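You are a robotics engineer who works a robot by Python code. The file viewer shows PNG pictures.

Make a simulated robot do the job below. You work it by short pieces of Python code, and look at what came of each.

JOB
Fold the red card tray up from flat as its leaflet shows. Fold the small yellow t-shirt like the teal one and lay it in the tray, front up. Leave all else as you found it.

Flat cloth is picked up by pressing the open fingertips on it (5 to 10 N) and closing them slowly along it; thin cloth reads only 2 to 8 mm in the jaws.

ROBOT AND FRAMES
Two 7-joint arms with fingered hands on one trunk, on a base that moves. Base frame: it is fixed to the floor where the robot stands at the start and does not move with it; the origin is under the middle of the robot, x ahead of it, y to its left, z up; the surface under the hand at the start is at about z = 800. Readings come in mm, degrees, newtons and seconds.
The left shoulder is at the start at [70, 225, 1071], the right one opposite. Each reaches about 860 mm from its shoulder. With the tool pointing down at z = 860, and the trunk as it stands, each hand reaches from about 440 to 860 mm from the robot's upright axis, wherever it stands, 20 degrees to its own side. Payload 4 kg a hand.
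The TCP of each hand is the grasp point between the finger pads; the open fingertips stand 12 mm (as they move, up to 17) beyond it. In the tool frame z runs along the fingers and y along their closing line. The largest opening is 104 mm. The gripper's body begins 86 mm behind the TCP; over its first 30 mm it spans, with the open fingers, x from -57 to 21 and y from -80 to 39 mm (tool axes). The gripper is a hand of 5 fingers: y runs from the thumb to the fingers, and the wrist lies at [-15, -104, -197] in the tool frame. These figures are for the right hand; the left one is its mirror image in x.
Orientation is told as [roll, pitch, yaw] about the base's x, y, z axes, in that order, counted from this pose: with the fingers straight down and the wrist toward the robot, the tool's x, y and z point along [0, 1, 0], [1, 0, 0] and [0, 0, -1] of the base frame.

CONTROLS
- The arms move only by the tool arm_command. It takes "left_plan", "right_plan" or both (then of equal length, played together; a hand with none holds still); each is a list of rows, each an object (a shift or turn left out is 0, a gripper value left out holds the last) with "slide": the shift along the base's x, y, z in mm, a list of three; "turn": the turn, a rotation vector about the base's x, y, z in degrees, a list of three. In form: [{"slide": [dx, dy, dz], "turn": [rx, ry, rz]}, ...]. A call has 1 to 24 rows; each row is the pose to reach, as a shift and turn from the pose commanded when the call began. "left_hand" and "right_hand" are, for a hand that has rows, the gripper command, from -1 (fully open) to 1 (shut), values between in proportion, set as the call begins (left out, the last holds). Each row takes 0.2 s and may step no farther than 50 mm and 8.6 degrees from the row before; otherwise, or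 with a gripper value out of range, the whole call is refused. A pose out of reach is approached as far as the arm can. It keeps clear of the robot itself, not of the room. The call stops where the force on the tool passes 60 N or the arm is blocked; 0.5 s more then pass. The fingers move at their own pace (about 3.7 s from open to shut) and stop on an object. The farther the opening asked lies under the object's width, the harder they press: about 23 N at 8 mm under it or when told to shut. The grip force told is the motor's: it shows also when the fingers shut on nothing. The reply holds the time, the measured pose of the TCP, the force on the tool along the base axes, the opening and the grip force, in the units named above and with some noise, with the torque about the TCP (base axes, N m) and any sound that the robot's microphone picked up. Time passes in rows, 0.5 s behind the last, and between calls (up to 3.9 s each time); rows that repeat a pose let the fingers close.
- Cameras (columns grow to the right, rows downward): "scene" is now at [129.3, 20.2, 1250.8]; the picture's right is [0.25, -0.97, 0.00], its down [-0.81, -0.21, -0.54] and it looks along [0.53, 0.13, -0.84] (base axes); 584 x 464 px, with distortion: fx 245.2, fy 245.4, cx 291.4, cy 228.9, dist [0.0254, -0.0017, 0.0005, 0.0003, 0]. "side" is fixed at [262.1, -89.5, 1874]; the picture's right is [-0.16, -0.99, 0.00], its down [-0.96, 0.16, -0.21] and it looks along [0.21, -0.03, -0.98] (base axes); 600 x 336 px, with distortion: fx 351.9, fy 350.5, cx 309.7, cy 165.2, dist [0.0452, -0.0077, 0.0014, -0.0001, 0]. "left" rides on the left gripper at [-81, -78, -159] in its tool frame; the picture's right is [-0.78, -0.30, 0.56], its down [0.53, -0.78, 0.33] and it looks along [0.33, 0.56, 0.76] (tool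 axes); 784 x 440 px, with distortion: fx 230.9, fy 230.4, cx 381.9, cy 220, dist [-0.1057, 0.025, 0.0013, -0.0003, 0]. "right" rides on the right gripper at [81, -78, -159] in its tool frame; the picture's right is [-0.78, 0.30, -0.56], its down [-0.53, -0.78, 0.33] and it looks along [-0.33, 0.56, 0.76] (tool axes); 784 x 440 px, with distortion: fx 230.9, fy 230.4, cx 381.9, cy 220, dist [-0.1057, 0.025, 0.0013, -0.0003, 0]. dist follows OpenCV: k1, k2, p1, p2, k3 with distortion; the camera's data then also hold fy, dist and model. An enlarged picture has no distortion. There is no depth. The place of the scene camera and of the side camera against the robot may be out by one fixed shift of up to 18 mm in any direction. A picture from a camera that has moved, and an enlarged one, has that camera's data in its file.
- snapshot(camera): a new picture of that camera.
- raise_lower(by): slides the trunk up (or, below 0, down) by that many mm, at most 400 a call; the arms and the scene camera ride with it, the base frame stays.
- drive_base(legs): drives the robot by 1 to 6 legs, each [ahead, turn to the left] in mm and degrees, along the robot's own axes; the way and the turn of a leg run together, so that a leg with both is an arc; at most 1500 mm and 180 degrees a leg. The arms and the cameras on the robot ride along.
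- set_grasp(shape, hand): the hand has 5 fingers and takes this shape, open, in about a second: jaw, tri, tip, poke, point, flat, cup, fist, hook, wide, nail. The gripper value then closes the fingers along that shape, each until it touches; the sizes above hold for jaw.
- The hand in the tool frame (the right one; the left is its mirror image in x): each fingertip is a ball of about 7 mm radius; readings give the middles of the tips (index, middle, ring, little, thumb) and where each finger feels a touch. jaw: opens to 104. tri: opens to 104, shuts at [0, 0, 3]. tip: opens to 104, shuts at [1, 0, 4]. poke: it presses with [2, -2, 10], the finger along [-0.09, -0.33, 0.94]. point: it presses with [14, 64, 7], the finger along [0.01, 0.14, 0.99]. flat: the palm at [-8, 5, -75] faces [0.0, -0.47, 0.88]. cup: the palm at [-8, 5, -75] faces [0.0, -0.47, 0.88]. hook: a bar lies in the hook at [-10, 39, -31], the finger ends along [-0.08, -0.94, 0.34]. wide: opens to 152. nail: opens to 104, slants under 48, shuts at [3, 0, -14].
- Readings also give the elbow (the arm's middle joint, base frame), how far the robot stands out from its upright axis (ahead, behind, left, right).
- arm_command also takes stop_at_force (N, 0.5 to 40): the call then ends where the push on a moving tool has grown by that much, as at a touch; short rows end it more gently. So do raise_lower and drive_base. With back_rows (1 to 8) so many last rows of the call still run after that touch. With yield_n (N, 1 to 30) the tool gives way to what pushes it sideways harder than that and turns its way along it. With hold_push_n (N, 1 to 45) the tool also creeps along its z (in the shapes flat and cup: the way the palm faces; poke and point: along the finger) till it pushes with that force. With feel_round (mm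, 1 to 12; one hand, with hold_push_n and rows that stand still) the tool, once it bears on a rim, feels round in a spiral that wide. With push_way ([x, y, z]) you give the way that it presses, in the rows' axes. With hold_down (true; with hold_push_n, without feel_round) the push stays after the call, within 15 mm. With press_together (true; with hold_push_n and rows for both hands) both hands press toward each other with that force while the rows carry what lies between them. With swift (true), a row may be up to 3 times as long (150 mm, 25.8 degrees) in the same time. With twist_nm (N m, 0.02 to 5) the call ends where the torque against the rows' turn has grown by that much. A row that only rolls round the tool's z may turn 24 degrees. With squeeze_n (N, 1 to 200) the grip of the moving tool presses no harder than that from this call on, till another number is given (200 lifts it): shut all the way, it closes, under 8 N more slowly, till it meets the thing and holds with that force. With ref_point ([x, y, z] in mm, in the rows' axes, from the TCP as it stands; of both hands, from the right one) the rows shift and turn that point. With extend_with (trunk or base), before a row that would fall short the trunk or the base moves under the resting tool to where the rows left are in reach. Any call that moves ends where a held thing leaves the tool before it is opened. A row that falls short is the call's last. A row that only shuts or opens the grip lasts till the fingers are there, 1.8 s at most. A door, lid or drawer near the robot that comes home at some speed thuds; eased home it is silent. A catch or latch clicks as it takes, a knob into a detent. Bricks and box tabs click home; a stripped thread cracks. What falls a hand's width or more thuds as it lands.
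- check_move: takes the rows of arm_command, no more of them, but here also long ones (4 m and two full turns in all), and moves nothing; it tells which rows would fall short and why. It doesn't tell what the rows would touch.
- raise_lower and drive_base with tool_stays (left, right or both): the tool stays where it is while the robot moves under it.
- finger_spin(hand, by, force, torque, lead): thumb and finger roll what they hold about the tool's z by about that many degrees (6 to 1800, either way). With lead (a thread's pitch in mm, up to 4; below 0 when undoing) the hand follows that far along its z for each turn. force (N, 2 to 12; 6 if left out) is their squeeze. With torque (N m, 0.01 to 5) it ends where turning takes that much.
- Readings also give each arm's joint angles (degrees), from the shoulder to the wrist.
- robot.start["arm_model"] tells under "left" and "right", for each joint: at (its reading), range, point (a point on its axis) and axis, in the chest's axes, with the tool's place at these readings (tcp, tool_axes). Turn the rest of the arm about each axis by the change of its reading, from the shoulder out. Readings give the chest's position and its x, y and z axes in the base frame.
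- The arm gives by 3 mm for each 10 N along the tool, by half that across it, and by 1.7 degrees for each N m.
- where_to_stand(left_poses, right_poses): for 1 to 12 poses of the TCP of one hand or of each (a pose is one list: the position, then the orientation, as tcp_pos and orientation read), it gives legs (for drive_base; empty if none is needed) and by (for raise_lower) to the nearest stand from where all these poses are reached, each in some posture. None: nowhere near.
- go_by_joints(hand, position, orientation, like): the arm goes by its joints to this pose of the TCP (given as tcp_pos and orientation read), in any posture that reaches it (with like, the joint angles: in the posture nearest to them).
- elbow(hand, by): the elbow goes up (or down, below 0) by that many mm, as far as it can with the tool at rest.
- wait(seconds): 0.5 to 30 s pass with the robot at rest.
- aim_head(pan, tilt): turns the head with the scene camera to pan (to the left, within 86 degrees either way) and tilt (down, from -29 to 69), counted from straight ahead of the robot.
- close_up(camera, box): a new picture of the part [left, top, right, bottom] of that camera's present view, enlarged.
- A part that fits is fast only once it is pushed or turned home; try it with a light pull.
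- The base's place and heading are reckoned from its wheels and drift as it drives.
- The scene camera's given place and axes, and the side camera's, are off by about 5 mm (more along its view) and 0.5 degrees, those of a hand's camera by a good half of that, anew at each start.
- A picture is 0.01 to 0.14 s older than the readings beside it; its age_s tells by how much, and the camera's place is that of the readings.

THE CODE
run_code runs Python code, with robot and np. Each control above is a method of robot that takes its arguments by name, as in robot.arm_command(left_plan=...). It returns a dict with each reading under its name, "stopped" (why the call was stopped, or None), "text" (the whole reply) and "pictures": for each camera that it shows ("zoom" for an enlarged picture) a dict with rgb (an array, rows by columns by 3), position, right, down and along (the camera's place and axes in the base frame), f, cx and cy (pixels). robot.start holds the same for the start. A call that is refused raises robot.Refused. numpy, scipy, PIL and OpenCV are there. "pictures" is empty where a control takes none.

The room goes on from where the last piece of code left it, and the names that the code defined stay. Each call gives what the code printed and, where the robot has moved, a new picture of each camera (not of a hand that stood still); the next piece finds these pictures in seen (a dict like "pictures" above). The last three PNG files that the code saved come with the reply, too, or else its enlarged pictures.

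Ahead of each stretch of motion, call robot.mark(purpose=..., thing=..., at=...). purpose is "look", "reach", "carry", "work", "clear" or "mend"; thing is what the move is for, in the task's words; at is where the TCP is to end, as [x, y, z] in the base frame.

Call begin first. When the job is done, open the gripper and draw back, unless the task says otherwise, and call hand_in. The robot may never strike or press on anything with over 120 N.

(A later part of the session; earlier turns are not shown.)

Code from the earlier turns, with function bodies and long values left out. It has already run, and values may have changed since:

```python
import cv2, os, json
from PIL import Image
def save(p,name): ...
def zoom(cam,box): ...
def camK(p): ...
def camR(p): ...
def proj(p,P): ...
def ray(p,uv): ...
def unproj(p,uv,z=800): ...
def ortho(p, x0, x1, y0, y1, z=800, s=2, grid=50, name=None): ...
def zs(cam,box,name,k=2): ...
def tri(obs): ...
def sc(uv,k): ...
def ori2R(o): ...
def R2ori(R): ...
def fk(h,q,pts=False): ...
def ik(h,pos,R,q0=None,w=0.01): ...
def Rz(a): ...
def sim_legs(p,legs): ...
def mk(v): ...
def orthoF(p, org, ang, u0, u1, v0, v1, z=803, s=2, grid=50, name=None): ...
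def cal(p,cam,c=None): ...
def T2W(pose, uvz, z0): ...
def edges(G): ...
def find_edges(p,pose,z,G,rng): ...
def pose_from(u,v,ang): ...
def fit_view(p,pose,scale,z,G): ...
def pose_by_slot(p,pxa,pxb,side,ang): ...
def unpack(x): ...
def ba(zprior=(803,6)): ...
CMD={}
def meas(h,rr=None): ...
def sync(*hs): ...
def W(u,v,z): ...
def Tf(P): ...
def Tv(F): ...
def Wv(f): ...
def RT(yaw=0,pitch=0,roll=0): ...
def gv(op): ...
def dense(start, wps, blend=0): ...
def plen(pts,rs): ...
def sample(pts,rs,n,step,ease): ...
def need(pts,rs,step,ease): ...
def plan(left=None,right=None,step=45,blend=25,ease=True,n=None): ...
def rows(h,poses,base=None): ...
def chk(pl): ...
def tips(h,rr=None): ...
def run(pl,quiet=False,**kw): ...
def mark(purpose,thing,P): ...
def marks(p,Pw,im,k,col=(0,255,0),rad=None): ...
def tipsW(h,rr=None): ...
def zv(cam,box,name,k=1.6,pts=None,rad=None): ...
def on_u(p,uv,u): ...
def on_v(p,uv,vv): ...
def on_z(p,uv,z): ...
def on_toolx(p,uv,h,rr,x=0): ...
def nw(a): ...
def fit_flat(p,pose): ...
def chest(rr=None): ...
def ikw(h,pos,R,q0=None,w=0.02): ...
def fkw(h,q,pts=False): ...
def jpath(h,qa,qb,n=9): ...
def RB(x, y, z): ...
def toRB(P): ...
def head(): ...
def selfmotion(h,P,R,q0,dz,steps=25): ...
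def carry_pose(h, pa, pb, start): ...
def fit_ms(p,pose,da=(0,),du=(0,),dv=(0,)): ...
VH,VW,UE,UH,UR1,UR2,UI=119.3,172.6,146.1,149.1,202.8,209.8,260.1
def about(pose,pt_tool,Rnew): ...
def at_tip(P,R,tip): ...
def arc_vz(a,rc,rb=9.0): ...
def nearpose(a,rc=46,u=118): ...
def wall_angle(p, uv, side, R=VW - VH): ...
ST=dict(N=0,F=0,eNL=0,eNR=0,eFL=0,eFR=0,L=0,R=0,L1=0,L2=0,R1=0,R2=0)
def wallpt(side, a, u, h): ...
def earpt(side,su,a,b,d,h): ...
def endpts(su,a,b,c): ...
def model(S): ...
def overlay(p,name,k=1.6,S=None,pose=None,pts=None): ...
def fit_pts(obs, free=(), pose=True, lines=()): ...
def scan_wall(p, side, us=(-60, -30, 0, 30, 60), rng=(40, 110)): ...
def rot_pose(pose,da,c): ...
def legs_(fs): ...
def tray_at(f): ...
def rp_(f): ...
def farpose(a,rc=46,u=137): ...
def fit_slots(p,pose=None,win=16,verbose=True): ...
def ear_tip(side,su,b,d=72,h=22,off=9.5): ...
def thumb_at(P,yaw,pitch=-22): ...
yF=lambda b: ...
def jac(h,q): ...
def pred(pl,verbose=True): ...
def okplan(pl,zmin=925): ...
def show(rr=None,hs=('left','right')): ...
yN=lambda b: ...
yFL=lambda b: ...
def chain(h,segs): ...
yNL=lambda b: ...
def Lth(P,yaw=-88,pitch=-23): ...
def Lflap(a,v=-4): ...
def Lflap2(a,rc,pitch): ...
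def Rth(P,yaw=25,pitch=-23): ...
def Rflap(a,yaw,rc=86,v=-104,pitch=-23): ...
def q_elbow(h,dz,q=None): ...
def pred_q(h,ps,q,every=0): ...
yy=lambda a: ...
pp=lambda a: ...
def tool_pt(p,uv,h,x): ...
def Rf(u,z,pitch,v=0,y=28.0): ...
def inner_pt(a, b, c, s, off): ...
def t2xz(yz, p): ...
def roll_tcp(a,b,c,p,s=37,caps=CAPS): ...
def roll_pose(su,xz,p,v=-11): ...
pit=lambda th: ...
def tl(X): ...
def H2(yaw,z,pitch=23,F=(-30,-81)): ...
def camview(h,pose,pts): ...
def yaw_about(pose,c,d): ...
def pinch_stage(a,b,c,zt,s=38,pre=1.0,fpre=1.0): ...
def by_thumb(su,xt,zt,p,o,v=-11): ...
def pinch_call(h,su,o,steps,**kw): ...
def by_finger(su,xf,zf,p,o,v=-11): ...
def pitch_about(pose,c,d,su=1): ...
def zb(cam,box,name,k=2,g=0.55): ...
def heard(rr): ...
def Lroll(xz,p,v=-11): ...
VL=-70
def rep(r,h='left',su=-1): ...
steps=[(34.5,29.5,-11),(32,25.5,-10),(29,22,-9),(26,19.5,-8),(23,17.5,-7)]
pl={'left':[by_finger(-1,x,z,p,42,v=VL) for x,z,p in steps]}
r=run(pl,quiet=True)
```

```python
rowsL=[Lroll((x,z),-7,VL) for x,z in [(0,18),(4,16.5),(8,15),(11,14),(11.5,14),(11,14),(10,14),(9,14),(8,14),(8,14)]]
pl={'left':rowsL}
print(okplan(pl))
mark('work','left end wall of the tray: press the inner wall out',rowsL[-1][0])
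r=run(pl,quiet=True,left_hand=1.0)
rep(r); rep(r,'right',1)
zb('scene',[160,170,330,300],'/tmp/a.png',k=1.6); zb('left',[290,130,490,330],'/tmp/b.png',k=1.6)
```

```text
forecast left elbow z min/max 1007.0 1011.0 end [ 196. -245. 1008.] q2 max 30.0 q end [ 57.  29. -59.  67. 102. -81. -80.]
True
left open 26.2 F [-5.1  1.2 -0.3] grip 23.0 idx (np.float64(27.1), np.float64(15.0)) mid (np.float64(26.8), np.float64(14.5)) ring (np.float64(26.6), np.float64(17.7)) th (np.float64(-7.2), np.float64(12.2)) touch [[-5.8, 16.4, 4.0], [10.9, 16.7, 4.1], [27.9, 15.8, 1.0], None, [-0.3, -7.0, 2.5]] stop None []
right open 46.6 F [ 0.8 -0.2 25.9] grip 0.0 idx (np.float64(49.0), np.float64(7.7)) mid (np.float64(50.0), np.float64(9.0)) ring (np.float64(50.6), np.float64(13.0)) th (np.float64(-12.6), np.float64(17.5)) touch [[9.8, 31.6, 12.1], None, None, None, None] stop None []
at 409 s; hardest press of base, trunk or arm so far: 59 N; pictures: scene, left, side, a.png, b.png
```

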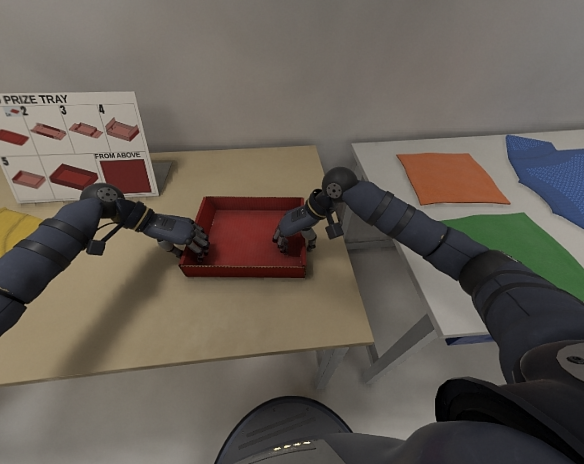

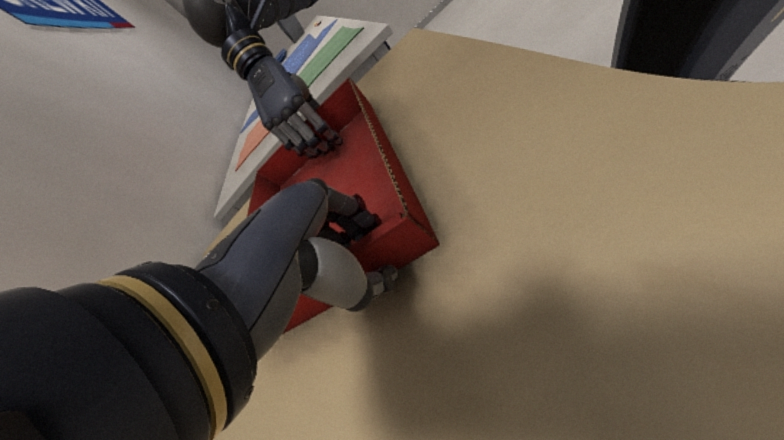

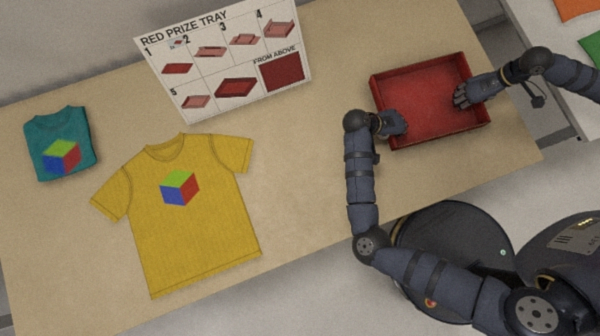

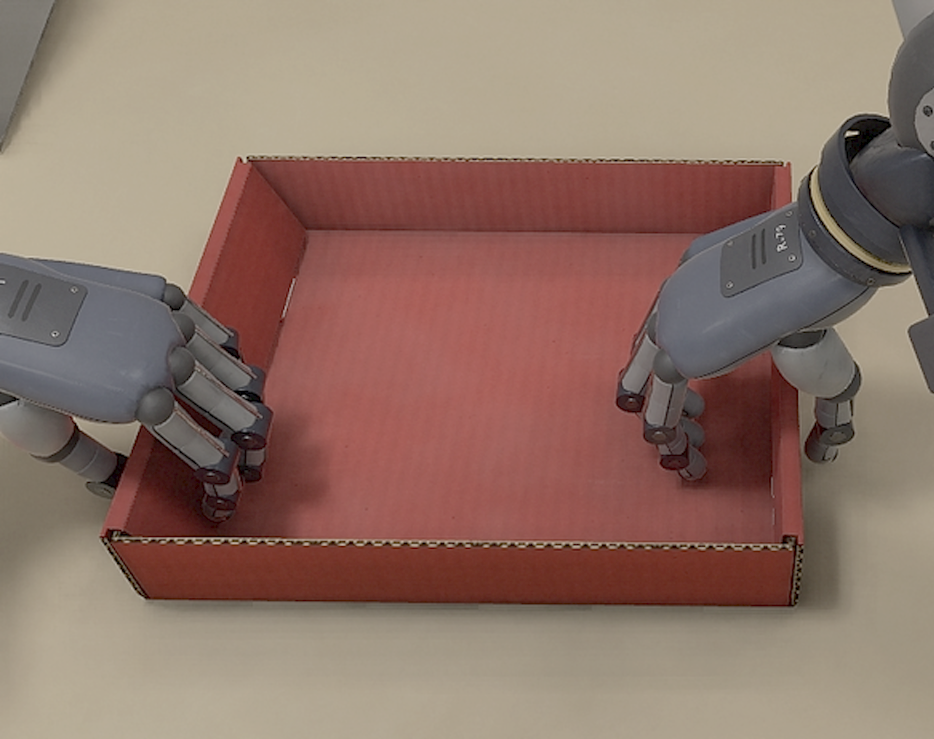

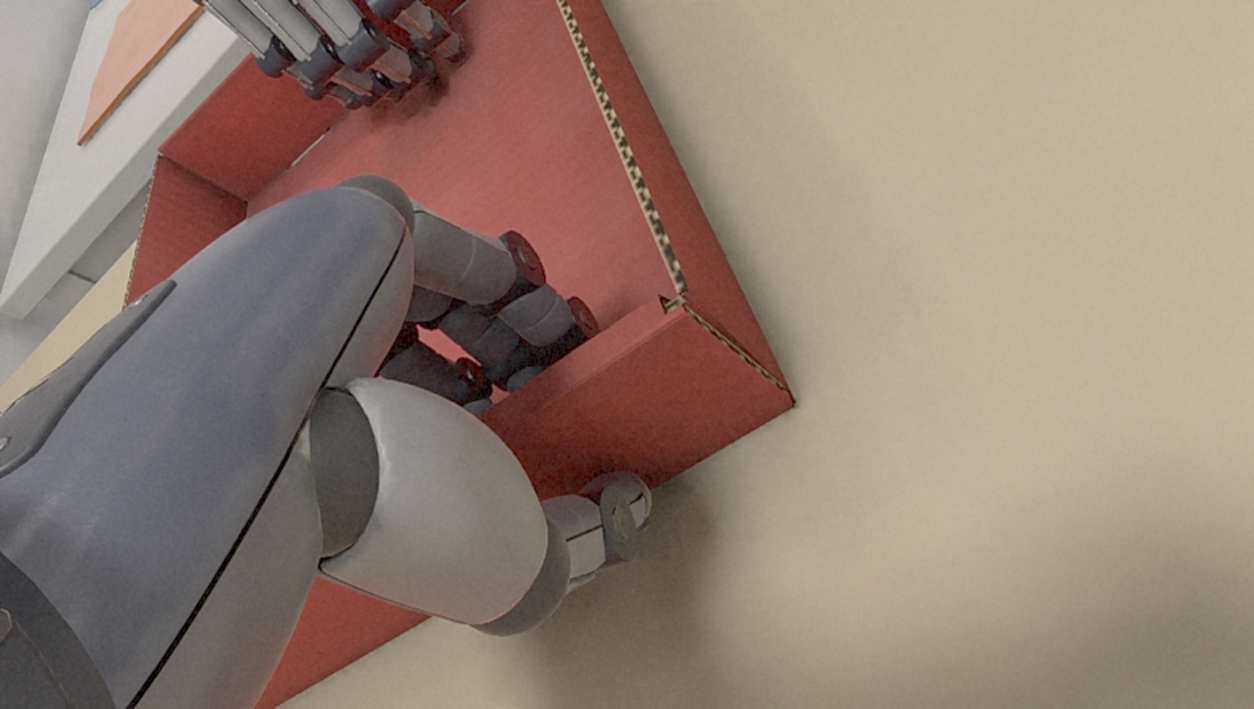

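```python
rowsL=[Lroll((x,z),p,VL) for x,z,p in [(5.5,14,-6.5),(3,14,-6),(1,14,-5.5),(0,14,-5),(0,14,-5)]]
pl={'left':rowsL}
print(okplan(pl))
mark('work','left end wall of the tray: press the inner wall out',rowsL[-1][0])
r=run(pl,quiet=True,left_hand=1.0)
rep(r); rep(r,'right',1)
zb('scene',[160,170,330,300],'/tmp/a.png',k=1.6)
```

```text
forecast left elbow z min/max 1008.0 1010.0 end [ 196. -241. 1010.] q2 max 30.0 q end [ 57.  30. -59.  68. 100. -81. -79.]
True
left open 24.7 F [ 4.5 -0.1 -0.2] grip 22.8 idx (np.float64(26.5), np.float64(13.9)) mid (np.float64(25.5), np.float64(13.8)) ring (np.float64(25.0), np.float64(17.8)) th (np.float64(-7.9), np.float64(12.9)) touch [[-6.1, 18.0, 5.1], [10.7, 18.7, 5.4], [26.7, 18.4, 2.1], None, [0.4, -6.0, 1.8]] stop None []
right open 49.2 F [ 0.2 -0.3 24. ] grip 0.0 idx (np.float64(49.6), np.float64(7.8)) mid (np.float64(48.5), np.float64(7.9)) ring (np.float64(49.0), np.float64(11.9)) th (np.float64(-14.1), np.float64(16.5)) touch [[9.9, 34.2, 10.5], None, None, None, None] stop None []
at 410 s; hardest press of base, trunk or arm so far: 59 N; pictures: scene, side, a.png
```

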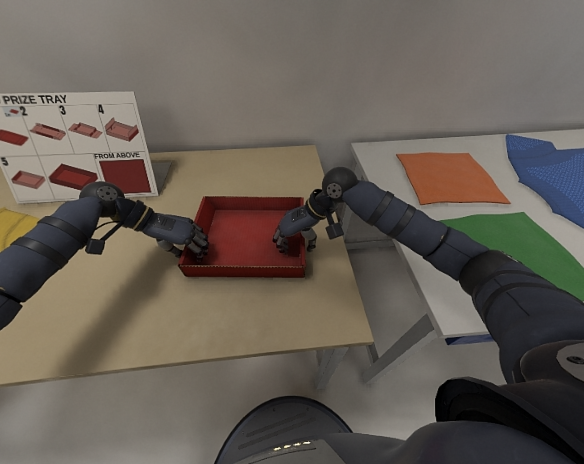

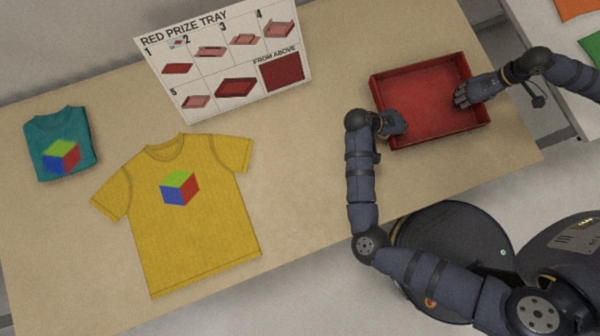

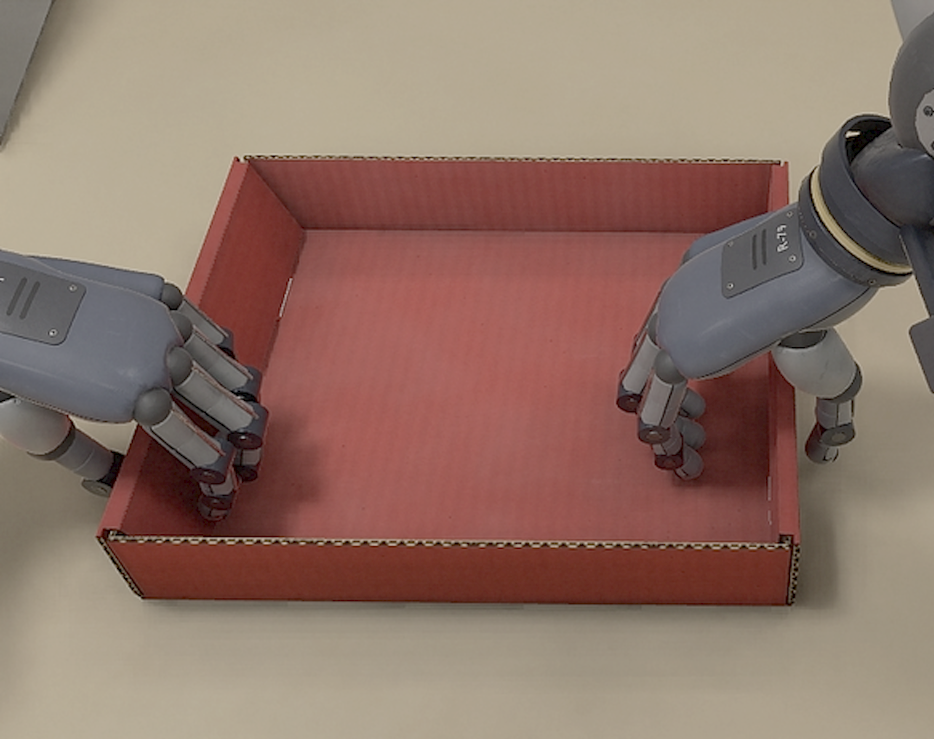

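```python
sync('right')
p0,R0=CMD['right']; print(Tf(p0[None]))
v0=35
wR=[(p0+np.array([0,0,78.]),R0),(W(20,v0,100),RT(90,4)),(W(-139,v0,92),RT(90,2))]
pl=plan(right=wR,left=[Lroll((4,14),-5,VL)],blend=30)
print(len(pl['right']),okplan(pl))
full=plan(right=wR+[(W(-139,v0,12.5),RT(90,2))],blend=30); print(okplan(full))
for P,R in pl['right']: print(Tf(P[None]).round(0))
```

```text
[131.06066183 -42.43770053  15.4       ]
check: right hand would fall short: row 15, 16, 17, 18, 19 (row 15: the arm is stretched; short by 8.0 mm and 1.0 degrees; no clear posture reaches the last pose from here; it does with the base 200.0 mm ahead and 0.0 to the left; with extend_with the robot looks for a place from which the rows are in reach)
left fingertips at the last pose, as now bent (base frame): [[529.0, -389.0, 811.0], [525.0, -373
 forecast left elbow z min/max 999.0 1013.0 end [ 150. -221.  999.] q2 max 41.0 q end [ 52.  37. -64. 102.  43. -72.  49.]
 forecast right elbow z min/max 975.0 1178.0 end [ 414. -640. 1170.] q2 max 41.0 q end [  91.  -23.  -73.    2.   80. -107. -158.]
19 False
check: right hand would fall short: row 15, 16, 17, 18, 19, 20 (row 15: the arm is stretched; short by 27.0 mm and 2.0 degrees; no clear posture reaches the last pose from here; it does with the base 200.0 mm ahead and 0.0 to the left; with extend_with the robot looks for a place from which the rows are in reach)
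right fingertips at the last pose, as now bent (base frame): [[582.0, -398.0, 792.0], [579.0
 forecast right elbow z min/max 975.0 1181.0 end [ 435. -665. 1110.] q2 max 41.0 q end [  79.  -17.  -73.   16.   80. -103. -144.]
False
[131. -42.  39.]
[130. -42.  81.]
[122. -36.  94.]
[113. -30.  94.]
[105. -24.  95.]
[ 96. -18.  95.]
[ 87. -12.  96.]
[79. -6. 97.]
[70.  0. 97.]
[61.  6. 98.]
[53. 12. 98.]
[44. 18. 99.]
[35. 24. 99.]
[ 27.  30. 100.]
[-3. 35. 99.]
[-46.  35.  97.]
[-88.  35.  95.]
[-122.   35.   93.]
[-139.   35.   92.]
at 410 s; hardest press of base, trunk or arm so far: 59 N; pictures: scene, side
```

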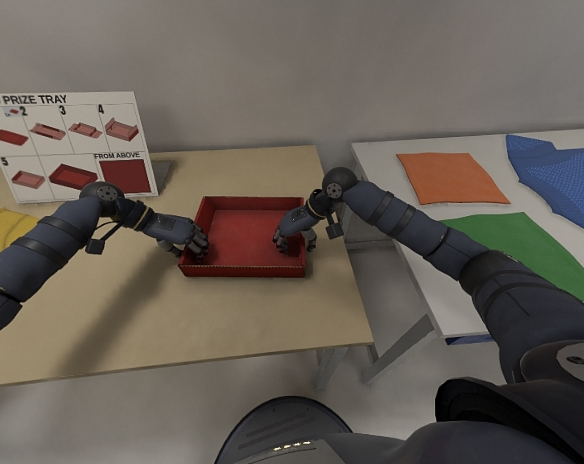

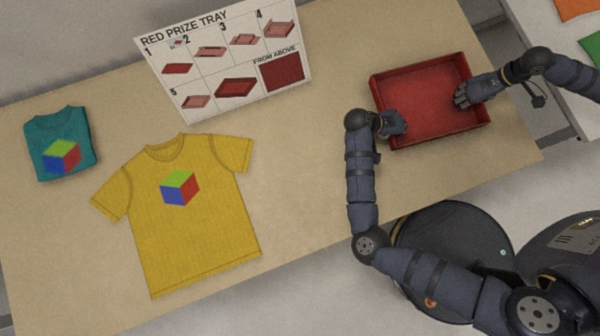

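```python
import types
used=set()
for k,f in list(globals().items()):
    if isinstance(f,types.FunctionType):
        used|={n for n in f.__code__.co_names if n in globals() and not isinstance(globals()[n],(types.FunctionType,types.ModuleType))}
print(sorted(used))
```

```text
['AM', 'CAL', 'CMD', 'DA', 'G0', 'Gf', 'IX60', 'KNOWN', 'LAST', 'Ls', 'MID70', 'P', 'R0', 'RTH', 'R_', 'Rot', 'Rs', 'ST', 'Slerp', 'T', 'TH104', 'TH60', 'THB', 'TP', 'TP0', 'UE', 'UH', 'UI', 'UR1', 'UR2', 'VH', 'VW', 'ZC', 'c_', 'cams', 'exp', 'full', 'goal', 'names', 'p0', 'piv', 'robot', 'th0', 'x']
at 410 s; hardest press of base, trunk or arm so far: 59 N; pictures: none, as the robot has not moved
```

```python
R0=np.array([[0,1,0],[1,0,0],[0,0,-1.]]); R0.setflags(write=False)
print(R2ori(CMD['right'][1]),R2ori(CMD['left'][1]))
pa,Ra=CMD['right']
for vv in (35,25):
    wR=[(pa+np.array([0,0,78.]),Ra),(W(20,vv,100),RT(90,4)),(W(-139,vv,92),RT(90,2))]
    plA=plan(right=wR,left=[Lroll((4,14),-5,VL)],blend=30)
    print(vv,len(plA['right']),okplan(plA))
    plF=plan(right=wR+[(W(-139,vv,12.5),RT(90,2))],blend=30); print(okplan(plF))
for Pq,Rq in plA['right']: print(Tf(Pq[None]).round(0))
```

```text
[-0.5  6.2 96.3] [  0.          -5.         -83.06194392]
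 forecast left elbow z min/max 1013.0 1014.0 end [ 197. -241. 1013.] q2 max 30.0 q end [ 58.  30. -61.  68. 102. -80. -79.]
 forecast right elbow z min/max 975.0 1054.0 end [ 472. -736. 1054.] q2 max 41.0 q end [ 69.  -4. -50.  45.  67. -72. -38.]
35 10 True
 forecast right elbow z min/max 975.0 1044.0 end [ 455. -728. 1028.] q2 max 41.0 q end [ 64.  -6. -51.  37.  67. -64. -46.]
True
 forecast left elbow z min/max 1013.0 1014.0 end [ 197. -241. 1013.] q2 max 30.0 q end [ 58.  30. -61.  68. 102. -80. -79.]
 forecast right elbow z min/max 975.0 1046.0 end [ 473. -742. 1046.] q2 max 41.0 q end [ 67.  -2. -51.  49.  66. -73. -36.]
25 10 True
 forecast right elbow z min/max 975.0 1036.0 end [ 456. -737. 1019.] q2 max 41.0 q end [ 62.  -4. -52.  42.  65. -65. -43.]
True
[131. -42.  38.]
[129. -41.  78.]
[100. -24.  95.]
[65. -3. 97.]
[30. 17. 99.]
[-9. 25. 99.]
[-50.  25.  96.]
[-90.  25.  94.]
[-123.   25.   93.]
[-139.   25.   92.]
at 410 s; hardest press of base, trunk or arm so far: 59 N; pictures: scene, side
```

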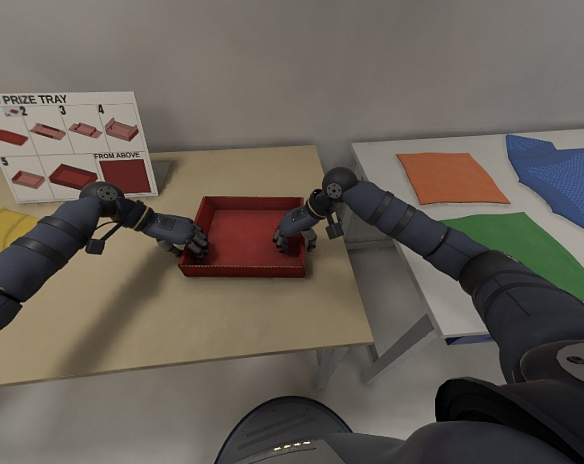

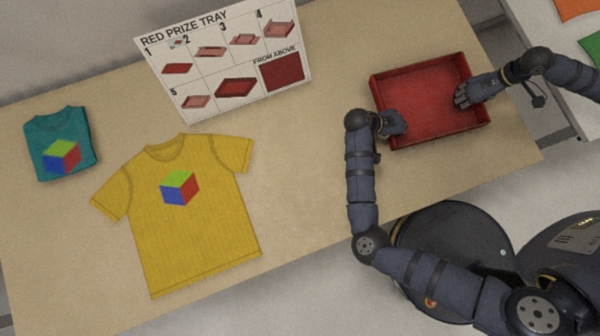

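```python
vv=30
wR=[(pa+np.array([0,0,92.]),Ra),(W(20,vv,108),RT(90,4)),(W(-139,vv,96),RT(90,2))]
plA=plan(right=wR,left=[Lroll((4,14),-5,VL)],blend=25)
print(len(plA['right']),okplan(plA))
mark('reach','left end wall of the tray',W(-139,vv,12.5))
r=run(plA,quiet=True); sync('right')
rep(r); rep(r,'right',-1); print(Tf(CMD['right'][0][None]),R2ori(CMD['right'][1]))
zb('scene',[160,170,330,300],'/tmp/a.png',k=1.6)
```

```text
forecast left elbow z min/max 1013.0 1014.0 end [ 197. -241. 1013.] q2 max 30.0 q end [ 58.  30. -61.  68. 102. -80. -79.]
 forecast right elbow z min/max 975.0 1052.0 end [ 473. -740. 1052.] q2 max 41.0 q end [ 68.  -3. -51.  47.  67. -73. -37.]
10 True
left open 22.9 F [-3.2  0.3  0.8] grip 23.4 idx (np.float64(25.0), np.float64(14.3)) mid (np.float64(25.2), np.float64(13.7)) ring (np.float64(23.5), np.float64(17.2)) th (np.float64(-8.6), np.float64(12.3)) touch [[-6.1, 16.8, 4.9], [11.4, 16.5, 5.8], [28.7, 14.7, 1.6], None, [-1.0, -7.5, 3.1]] stop None []
right open 49.0 F [ 0.7  0.9 -0.4] grip 0.0 idx (np.float64(-18.4), np.float64(75.5)) mid (np.float64(-17.5), np.float64(75.5)) ring (np.float64(-18.1), np.float64(79.3)) th (np.float64(45.5), np.float64(82.0)) touch None stop None []
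[-135.81272336   29.42582483   82.        ] [ 0.1  4.3 97. ]
at 413 s; hardest press of base, trunk or arm so far: 59 N; pictures: scene, right, side, a.png
```

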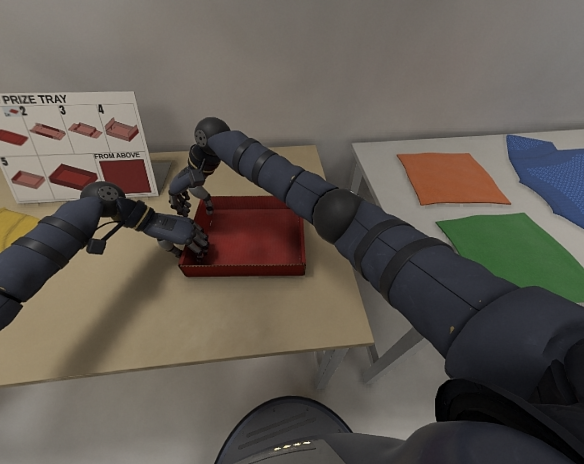

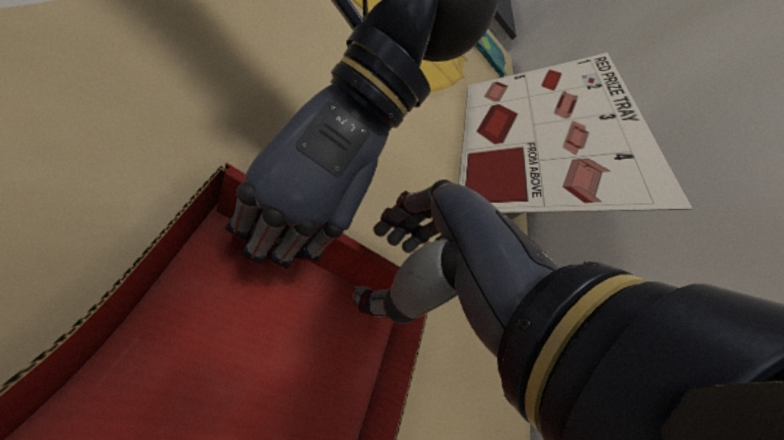

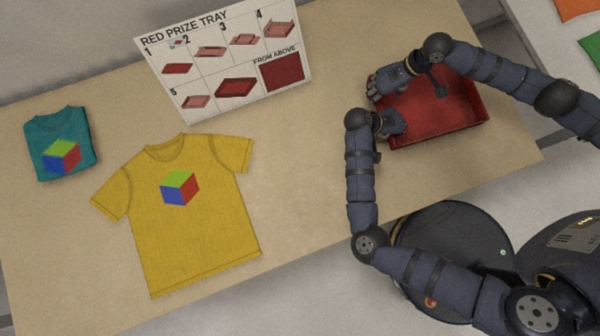

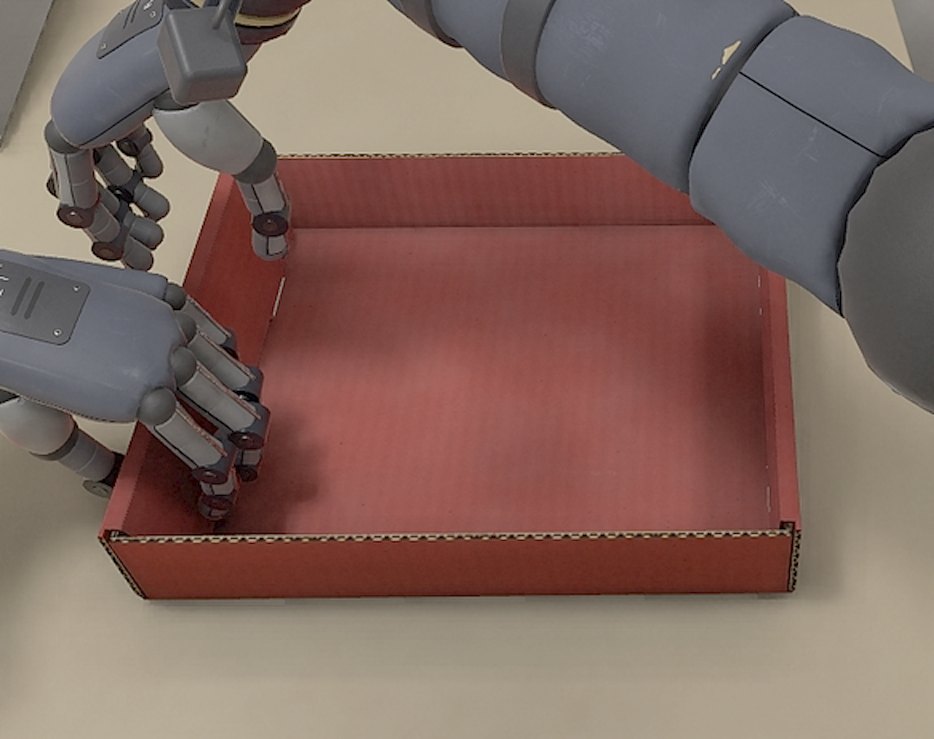

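```python
plA=plan(right=[(W(-141,30,60),RT(90,3)),(W(-141.5,30,13),RT(90,2))],blend=10,step=30)
print(len(plA['right']),okplan(plA))
r=run(plA,quiet=True,right_hand=gv(40))
rep(r,'right',-1)
if not r['stopped']:
    mark('work','left end wall of the tray: press the inner wall out',W(-145,30,13))
    plB={'right':[(W(u,30,13),RT(90,2)) for u in (-142,-142,-142.5,-143,-144,-145,-145,-145)],
         'left':[Lroll((x,14),-4,VL) for x in (4,4,4,3.5,3,2.5,2.5,2.5)]}
    r=run(plB,quiet=True,right_hand=1.0,left_hand=1.0)
    rep(r); rep(r,'right',-1)
zb('scene',[160,170,330,300],'/tmp/a.png',k=1.6); zb('right',[200,130,460,340],'/tmp/b.png',k=1.6)
```

```text
forecast right elbow z min/max 1025.0 1046.0 end [ 459. -732. 1025.] q2 max -3.0 q end [ 63.  -5. -53.  40.  67. -64. -44.]
4 True
right open 39.4 F [-0.6 -0.5 -0.5] grip 0.1 idx (np.float64(-18.7), np.float64(7.6)) mid (np.float64(-18.6), np.float64(7.5)) ring (np.float64(-19.5), np.float64(10.8)) th (np.float64(35.2), np.float64(10.4)) touch None stop None []
left open 18.2 F [-1.3 -0.6 -2. ] grip 22.7 idx (np.float64(18.7), np.float64(13.2)) mid (np.float64(19.0), np.float64(13.4)) ring (np.float64(18.9), np.float64(16.1)) th (np.float64(-1.1), np.float64(15.0)) touch [[-5.9, 11.0, 2.5], [10.7, 10.0, 1.6], None, None, [-0.4, 2.1, 0.4]] stop None []
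right open 10.9 F [ 1.8  0.5 -1. ] grip 22.9 idx (np.float64(-4.5), np.float64(8.6)) mid (np.float64(-5.2), np.float64(9.7)) ring (np.float64(-8.3), np.float64(13.3)) th (np.float64(14.4), np.float64(11.7)) touch [[4.3, 4.5, 3.3], [-11.4, 5.1, 2.1], [-26.7, 5.7, -1.4], [-41.7, 6.1, -12.0], [-0.1, -5.8, 1.3]] stop None []
at 416 s; hardest press of base, trunk or arm so far: 59 N; pictures: scene, right, left, side, a.png, b.png
```

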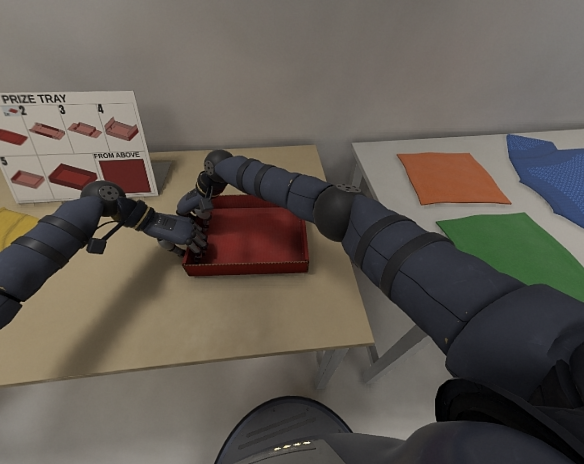

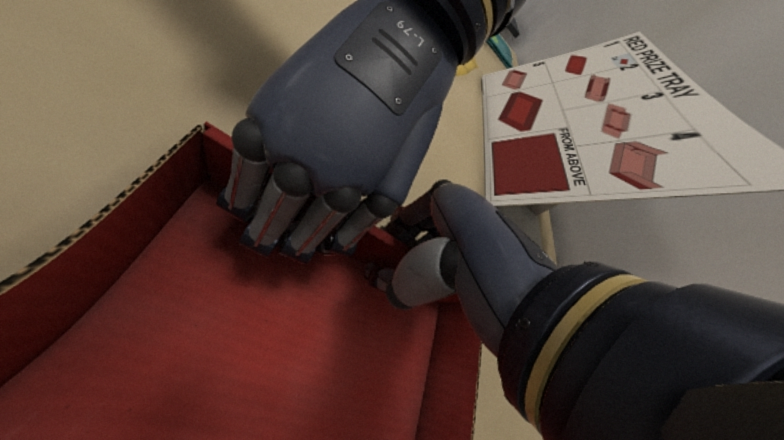

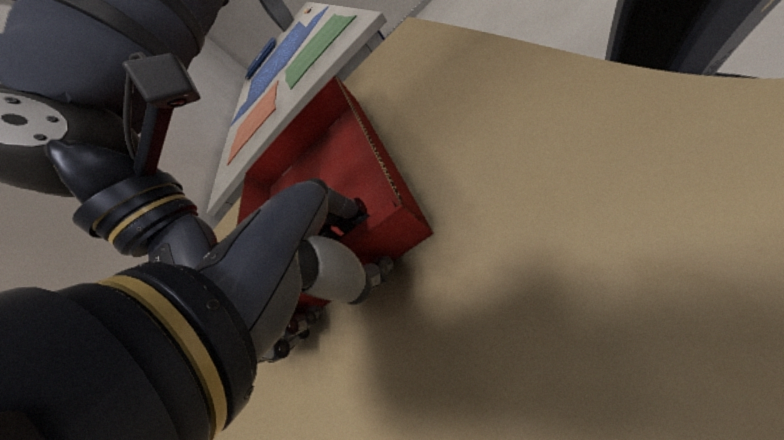

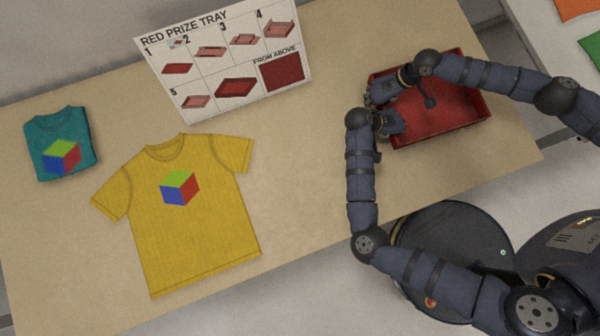

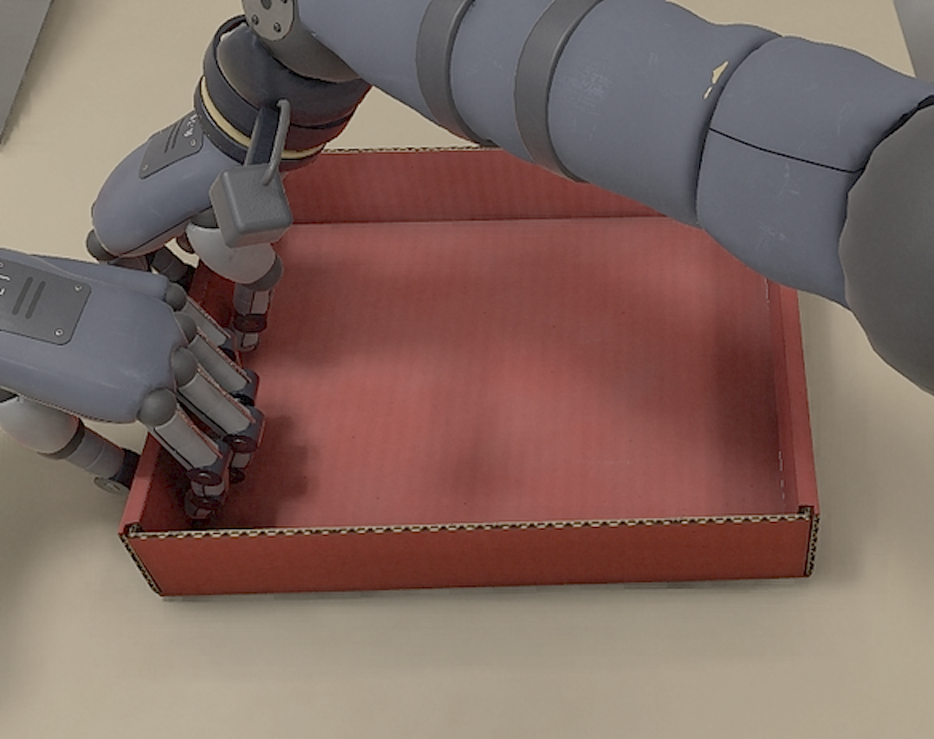

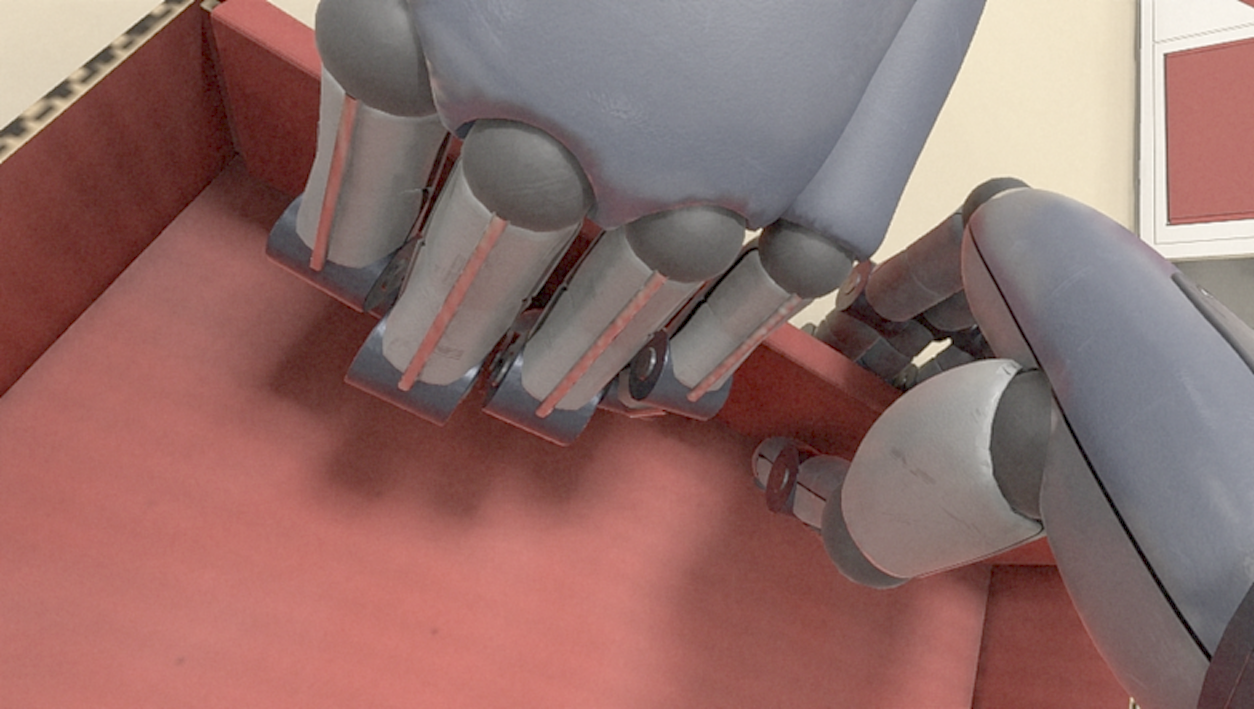

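```python
mark('work','left end wall of the tray: let the tabs click in',CMD['right'][0])
plB={'right':[(W(u,30,z),RT(90,2)) for u,z in ((-145,12.5),(-145,12),(-145,12),(-145,12),(-145,12))],
     'left':[Lroll((x,14),-4,VL) for x in (4,6,8,8.5,8.5)]}
r=run(plB,quiet=True,right_hand=gv(12),left_hand=gv(36))
rep(r); rep(r,'right',-1); print(heard(r))
zb('scene',[160,170,330,300],'/tmp/a.png',k=1.6); zb('right',[180,110,460,340],'/tmp/b.png',k=1.6)
```

```text
left open 34.8 F [-1.9  0.4 -1.9] grip 0.1 idx (np.float64(32.6), np.float64(11.3)) mid (np.float64(32.3), np.float64(11.1)) ring (np.float64(33.3), np.float64(16.4)) th (np.float64(-17.3), np.float64(9.3)) touch None stop None ['heard: click, click']
right open 14.3 F [ 1.3  1.3 -1. ] grip 6.1 idx (np.float64(-5.7), np.float64(9.1)) mid (np.float64(-6.7), np.float64(8.0)) ring (np.float64(-8.6), np.float64(11.2)) th (np.float64(17.9), np.float64(10.9)) touch [None, None, None, [-43.3, 6.9, -12.8], [1.3, -5.8, 2.2]] stop None ['heard: click, click']
['heard: click, click']
at 417 s; hardest press of base, trunk or arm so far: 59 N; pictures: scene, left, side, a.png, b.png
```

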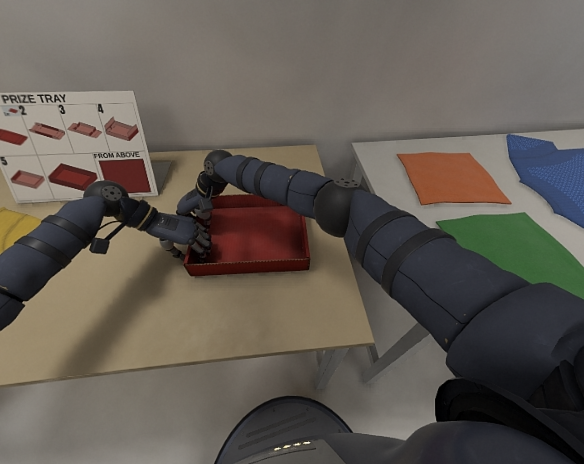

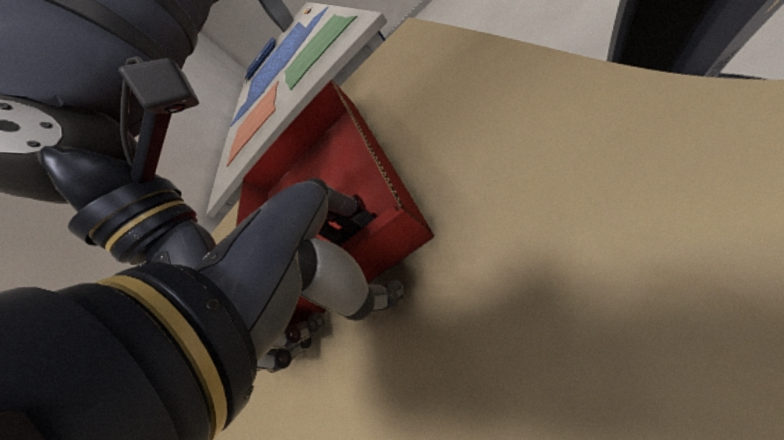

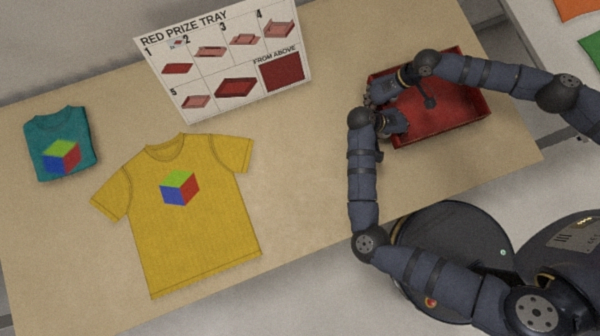

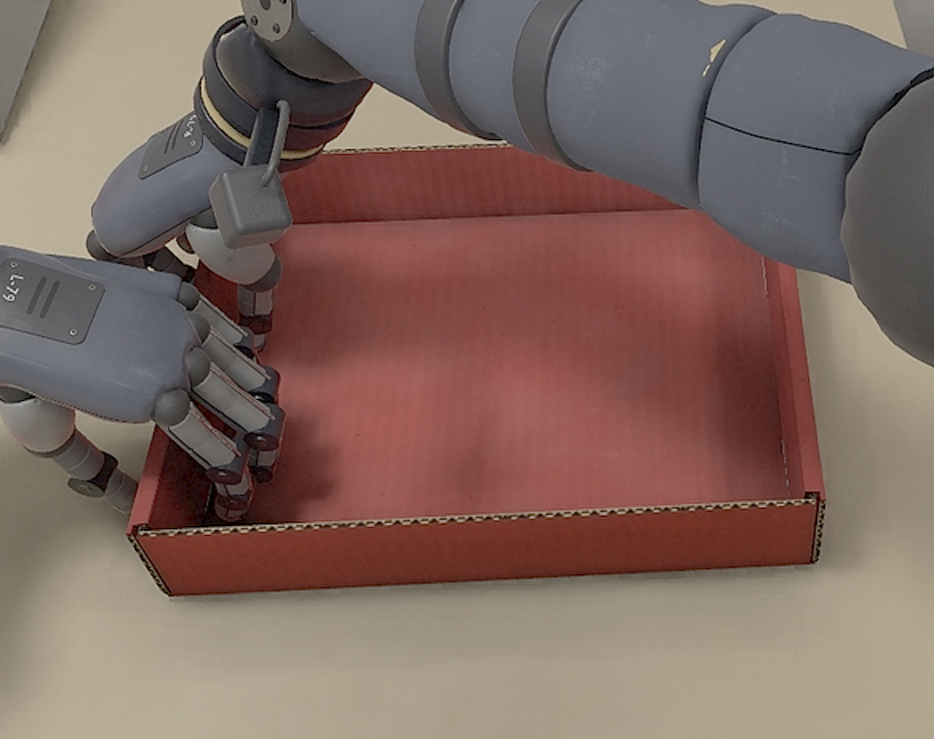

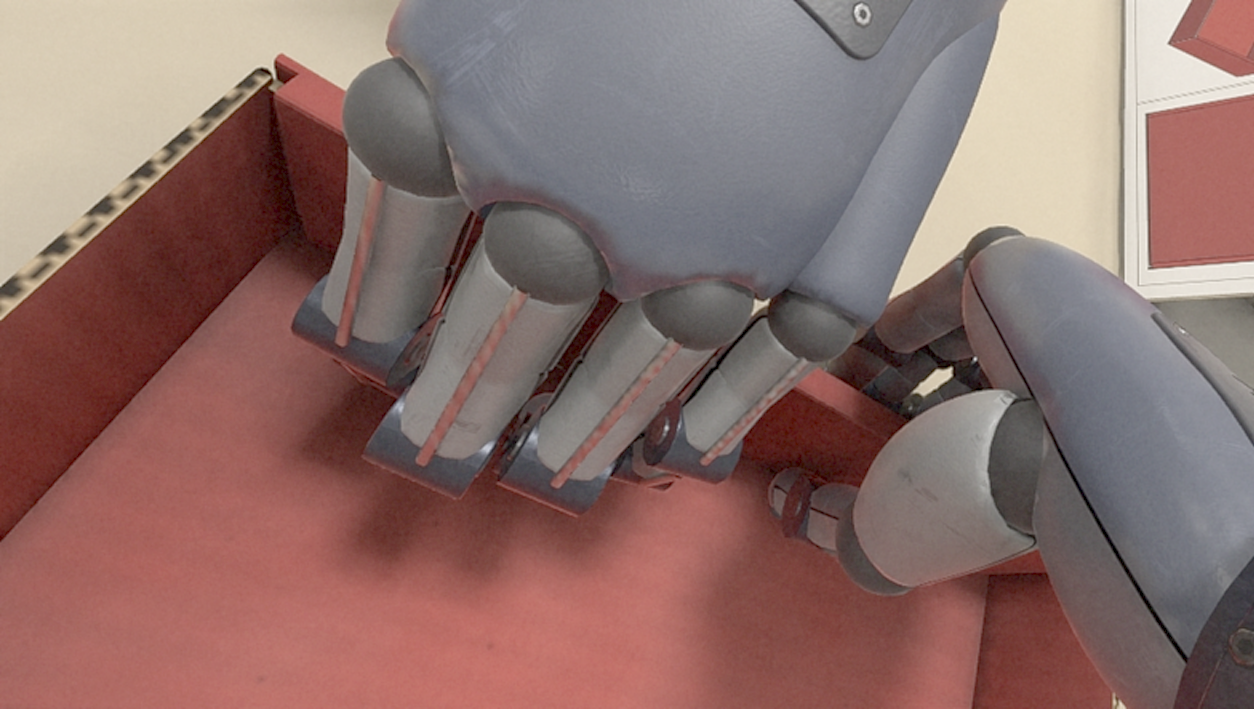

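```python
zb('right',[480,120,590,215],'/tmp/a.png',k=1.6,g=0.7); zb('scene',[40,145,160,205],'/tmp/b.png',k=1.8,g=0.7); zb('scene',[275,200,325,275],'/tmp/c.png',k=1.8)
```

```text
at 417 s; hardest press of base, trunk or arm so far: 59 N; pictures: a.png, b.png, c.png
```

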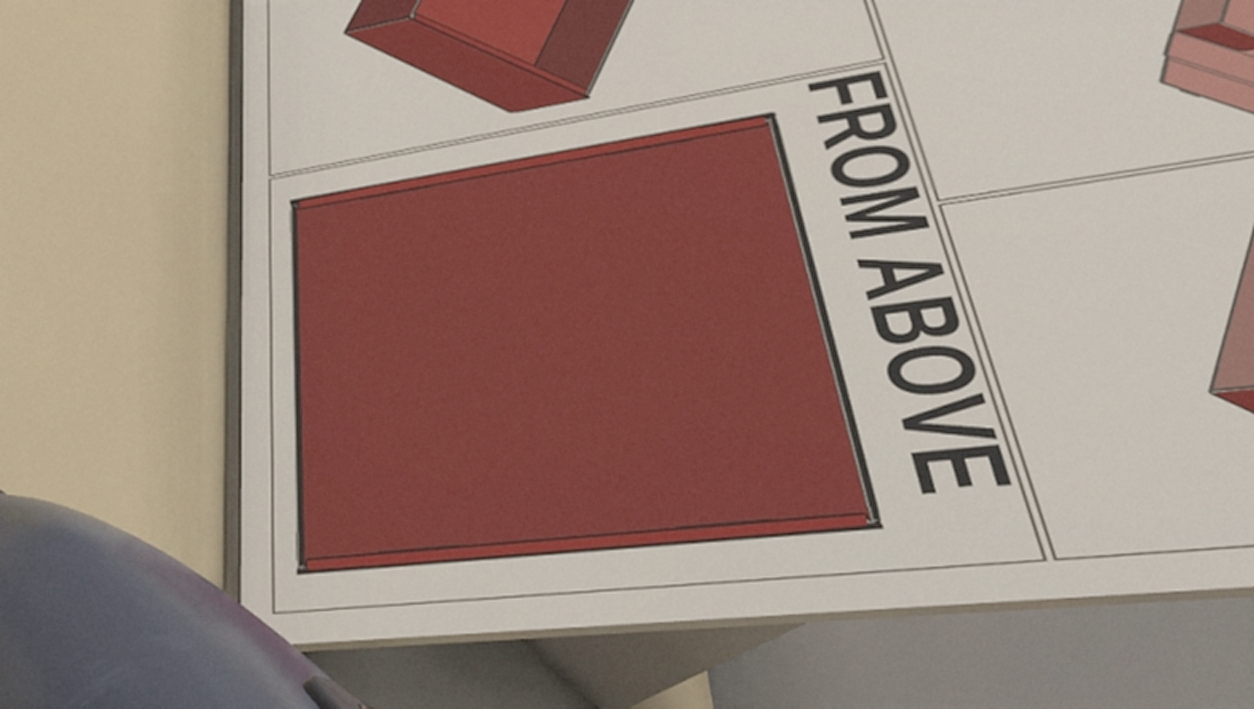

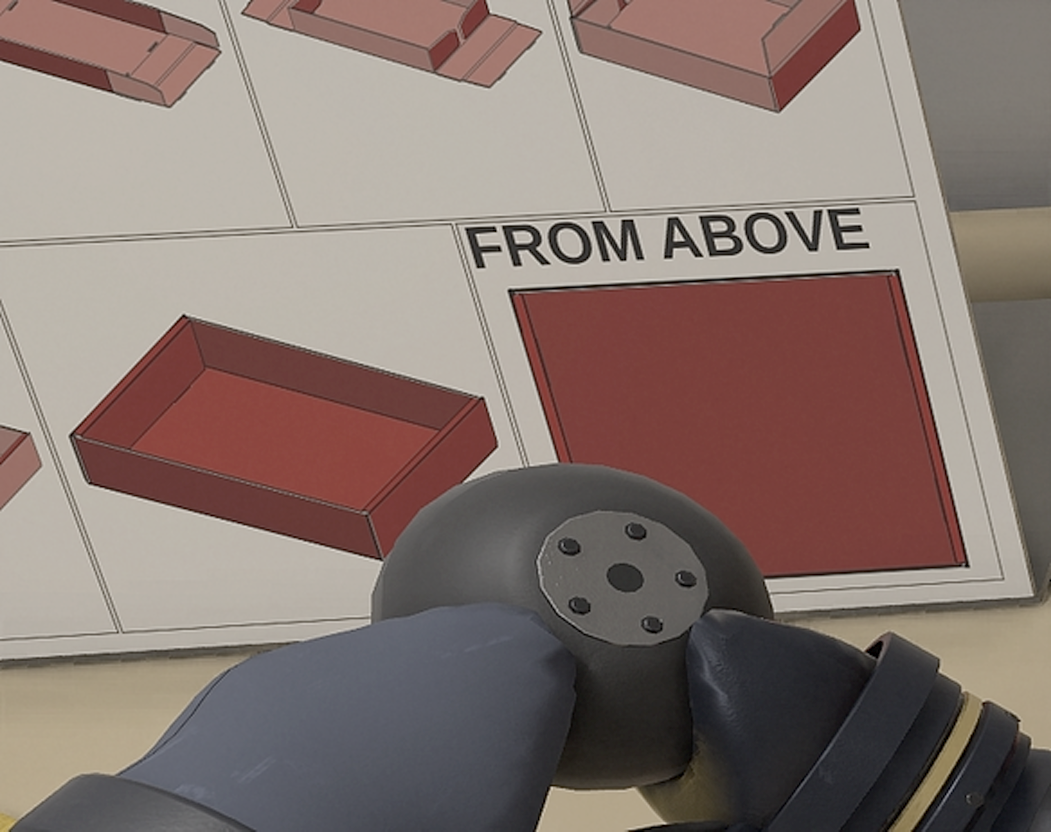

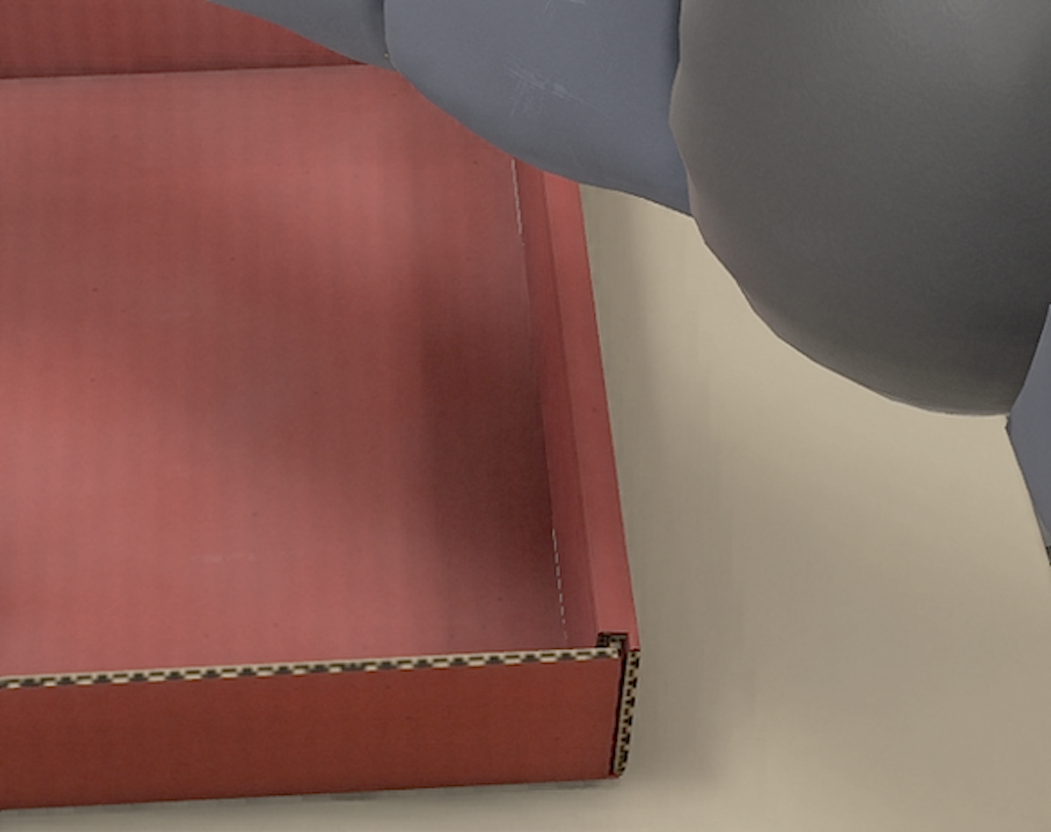

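```python
import time
zs=zb('scene',[160,170,330,300],'/tmp/a.png',k=1.6)
zd=zb('side',[350,30,510,160],'/tmp/b.png',k=1.6)
```

```text
at 417 s; hardest press of base, trunk or arm so far: 59 N; pictures: a.png, b.png
```

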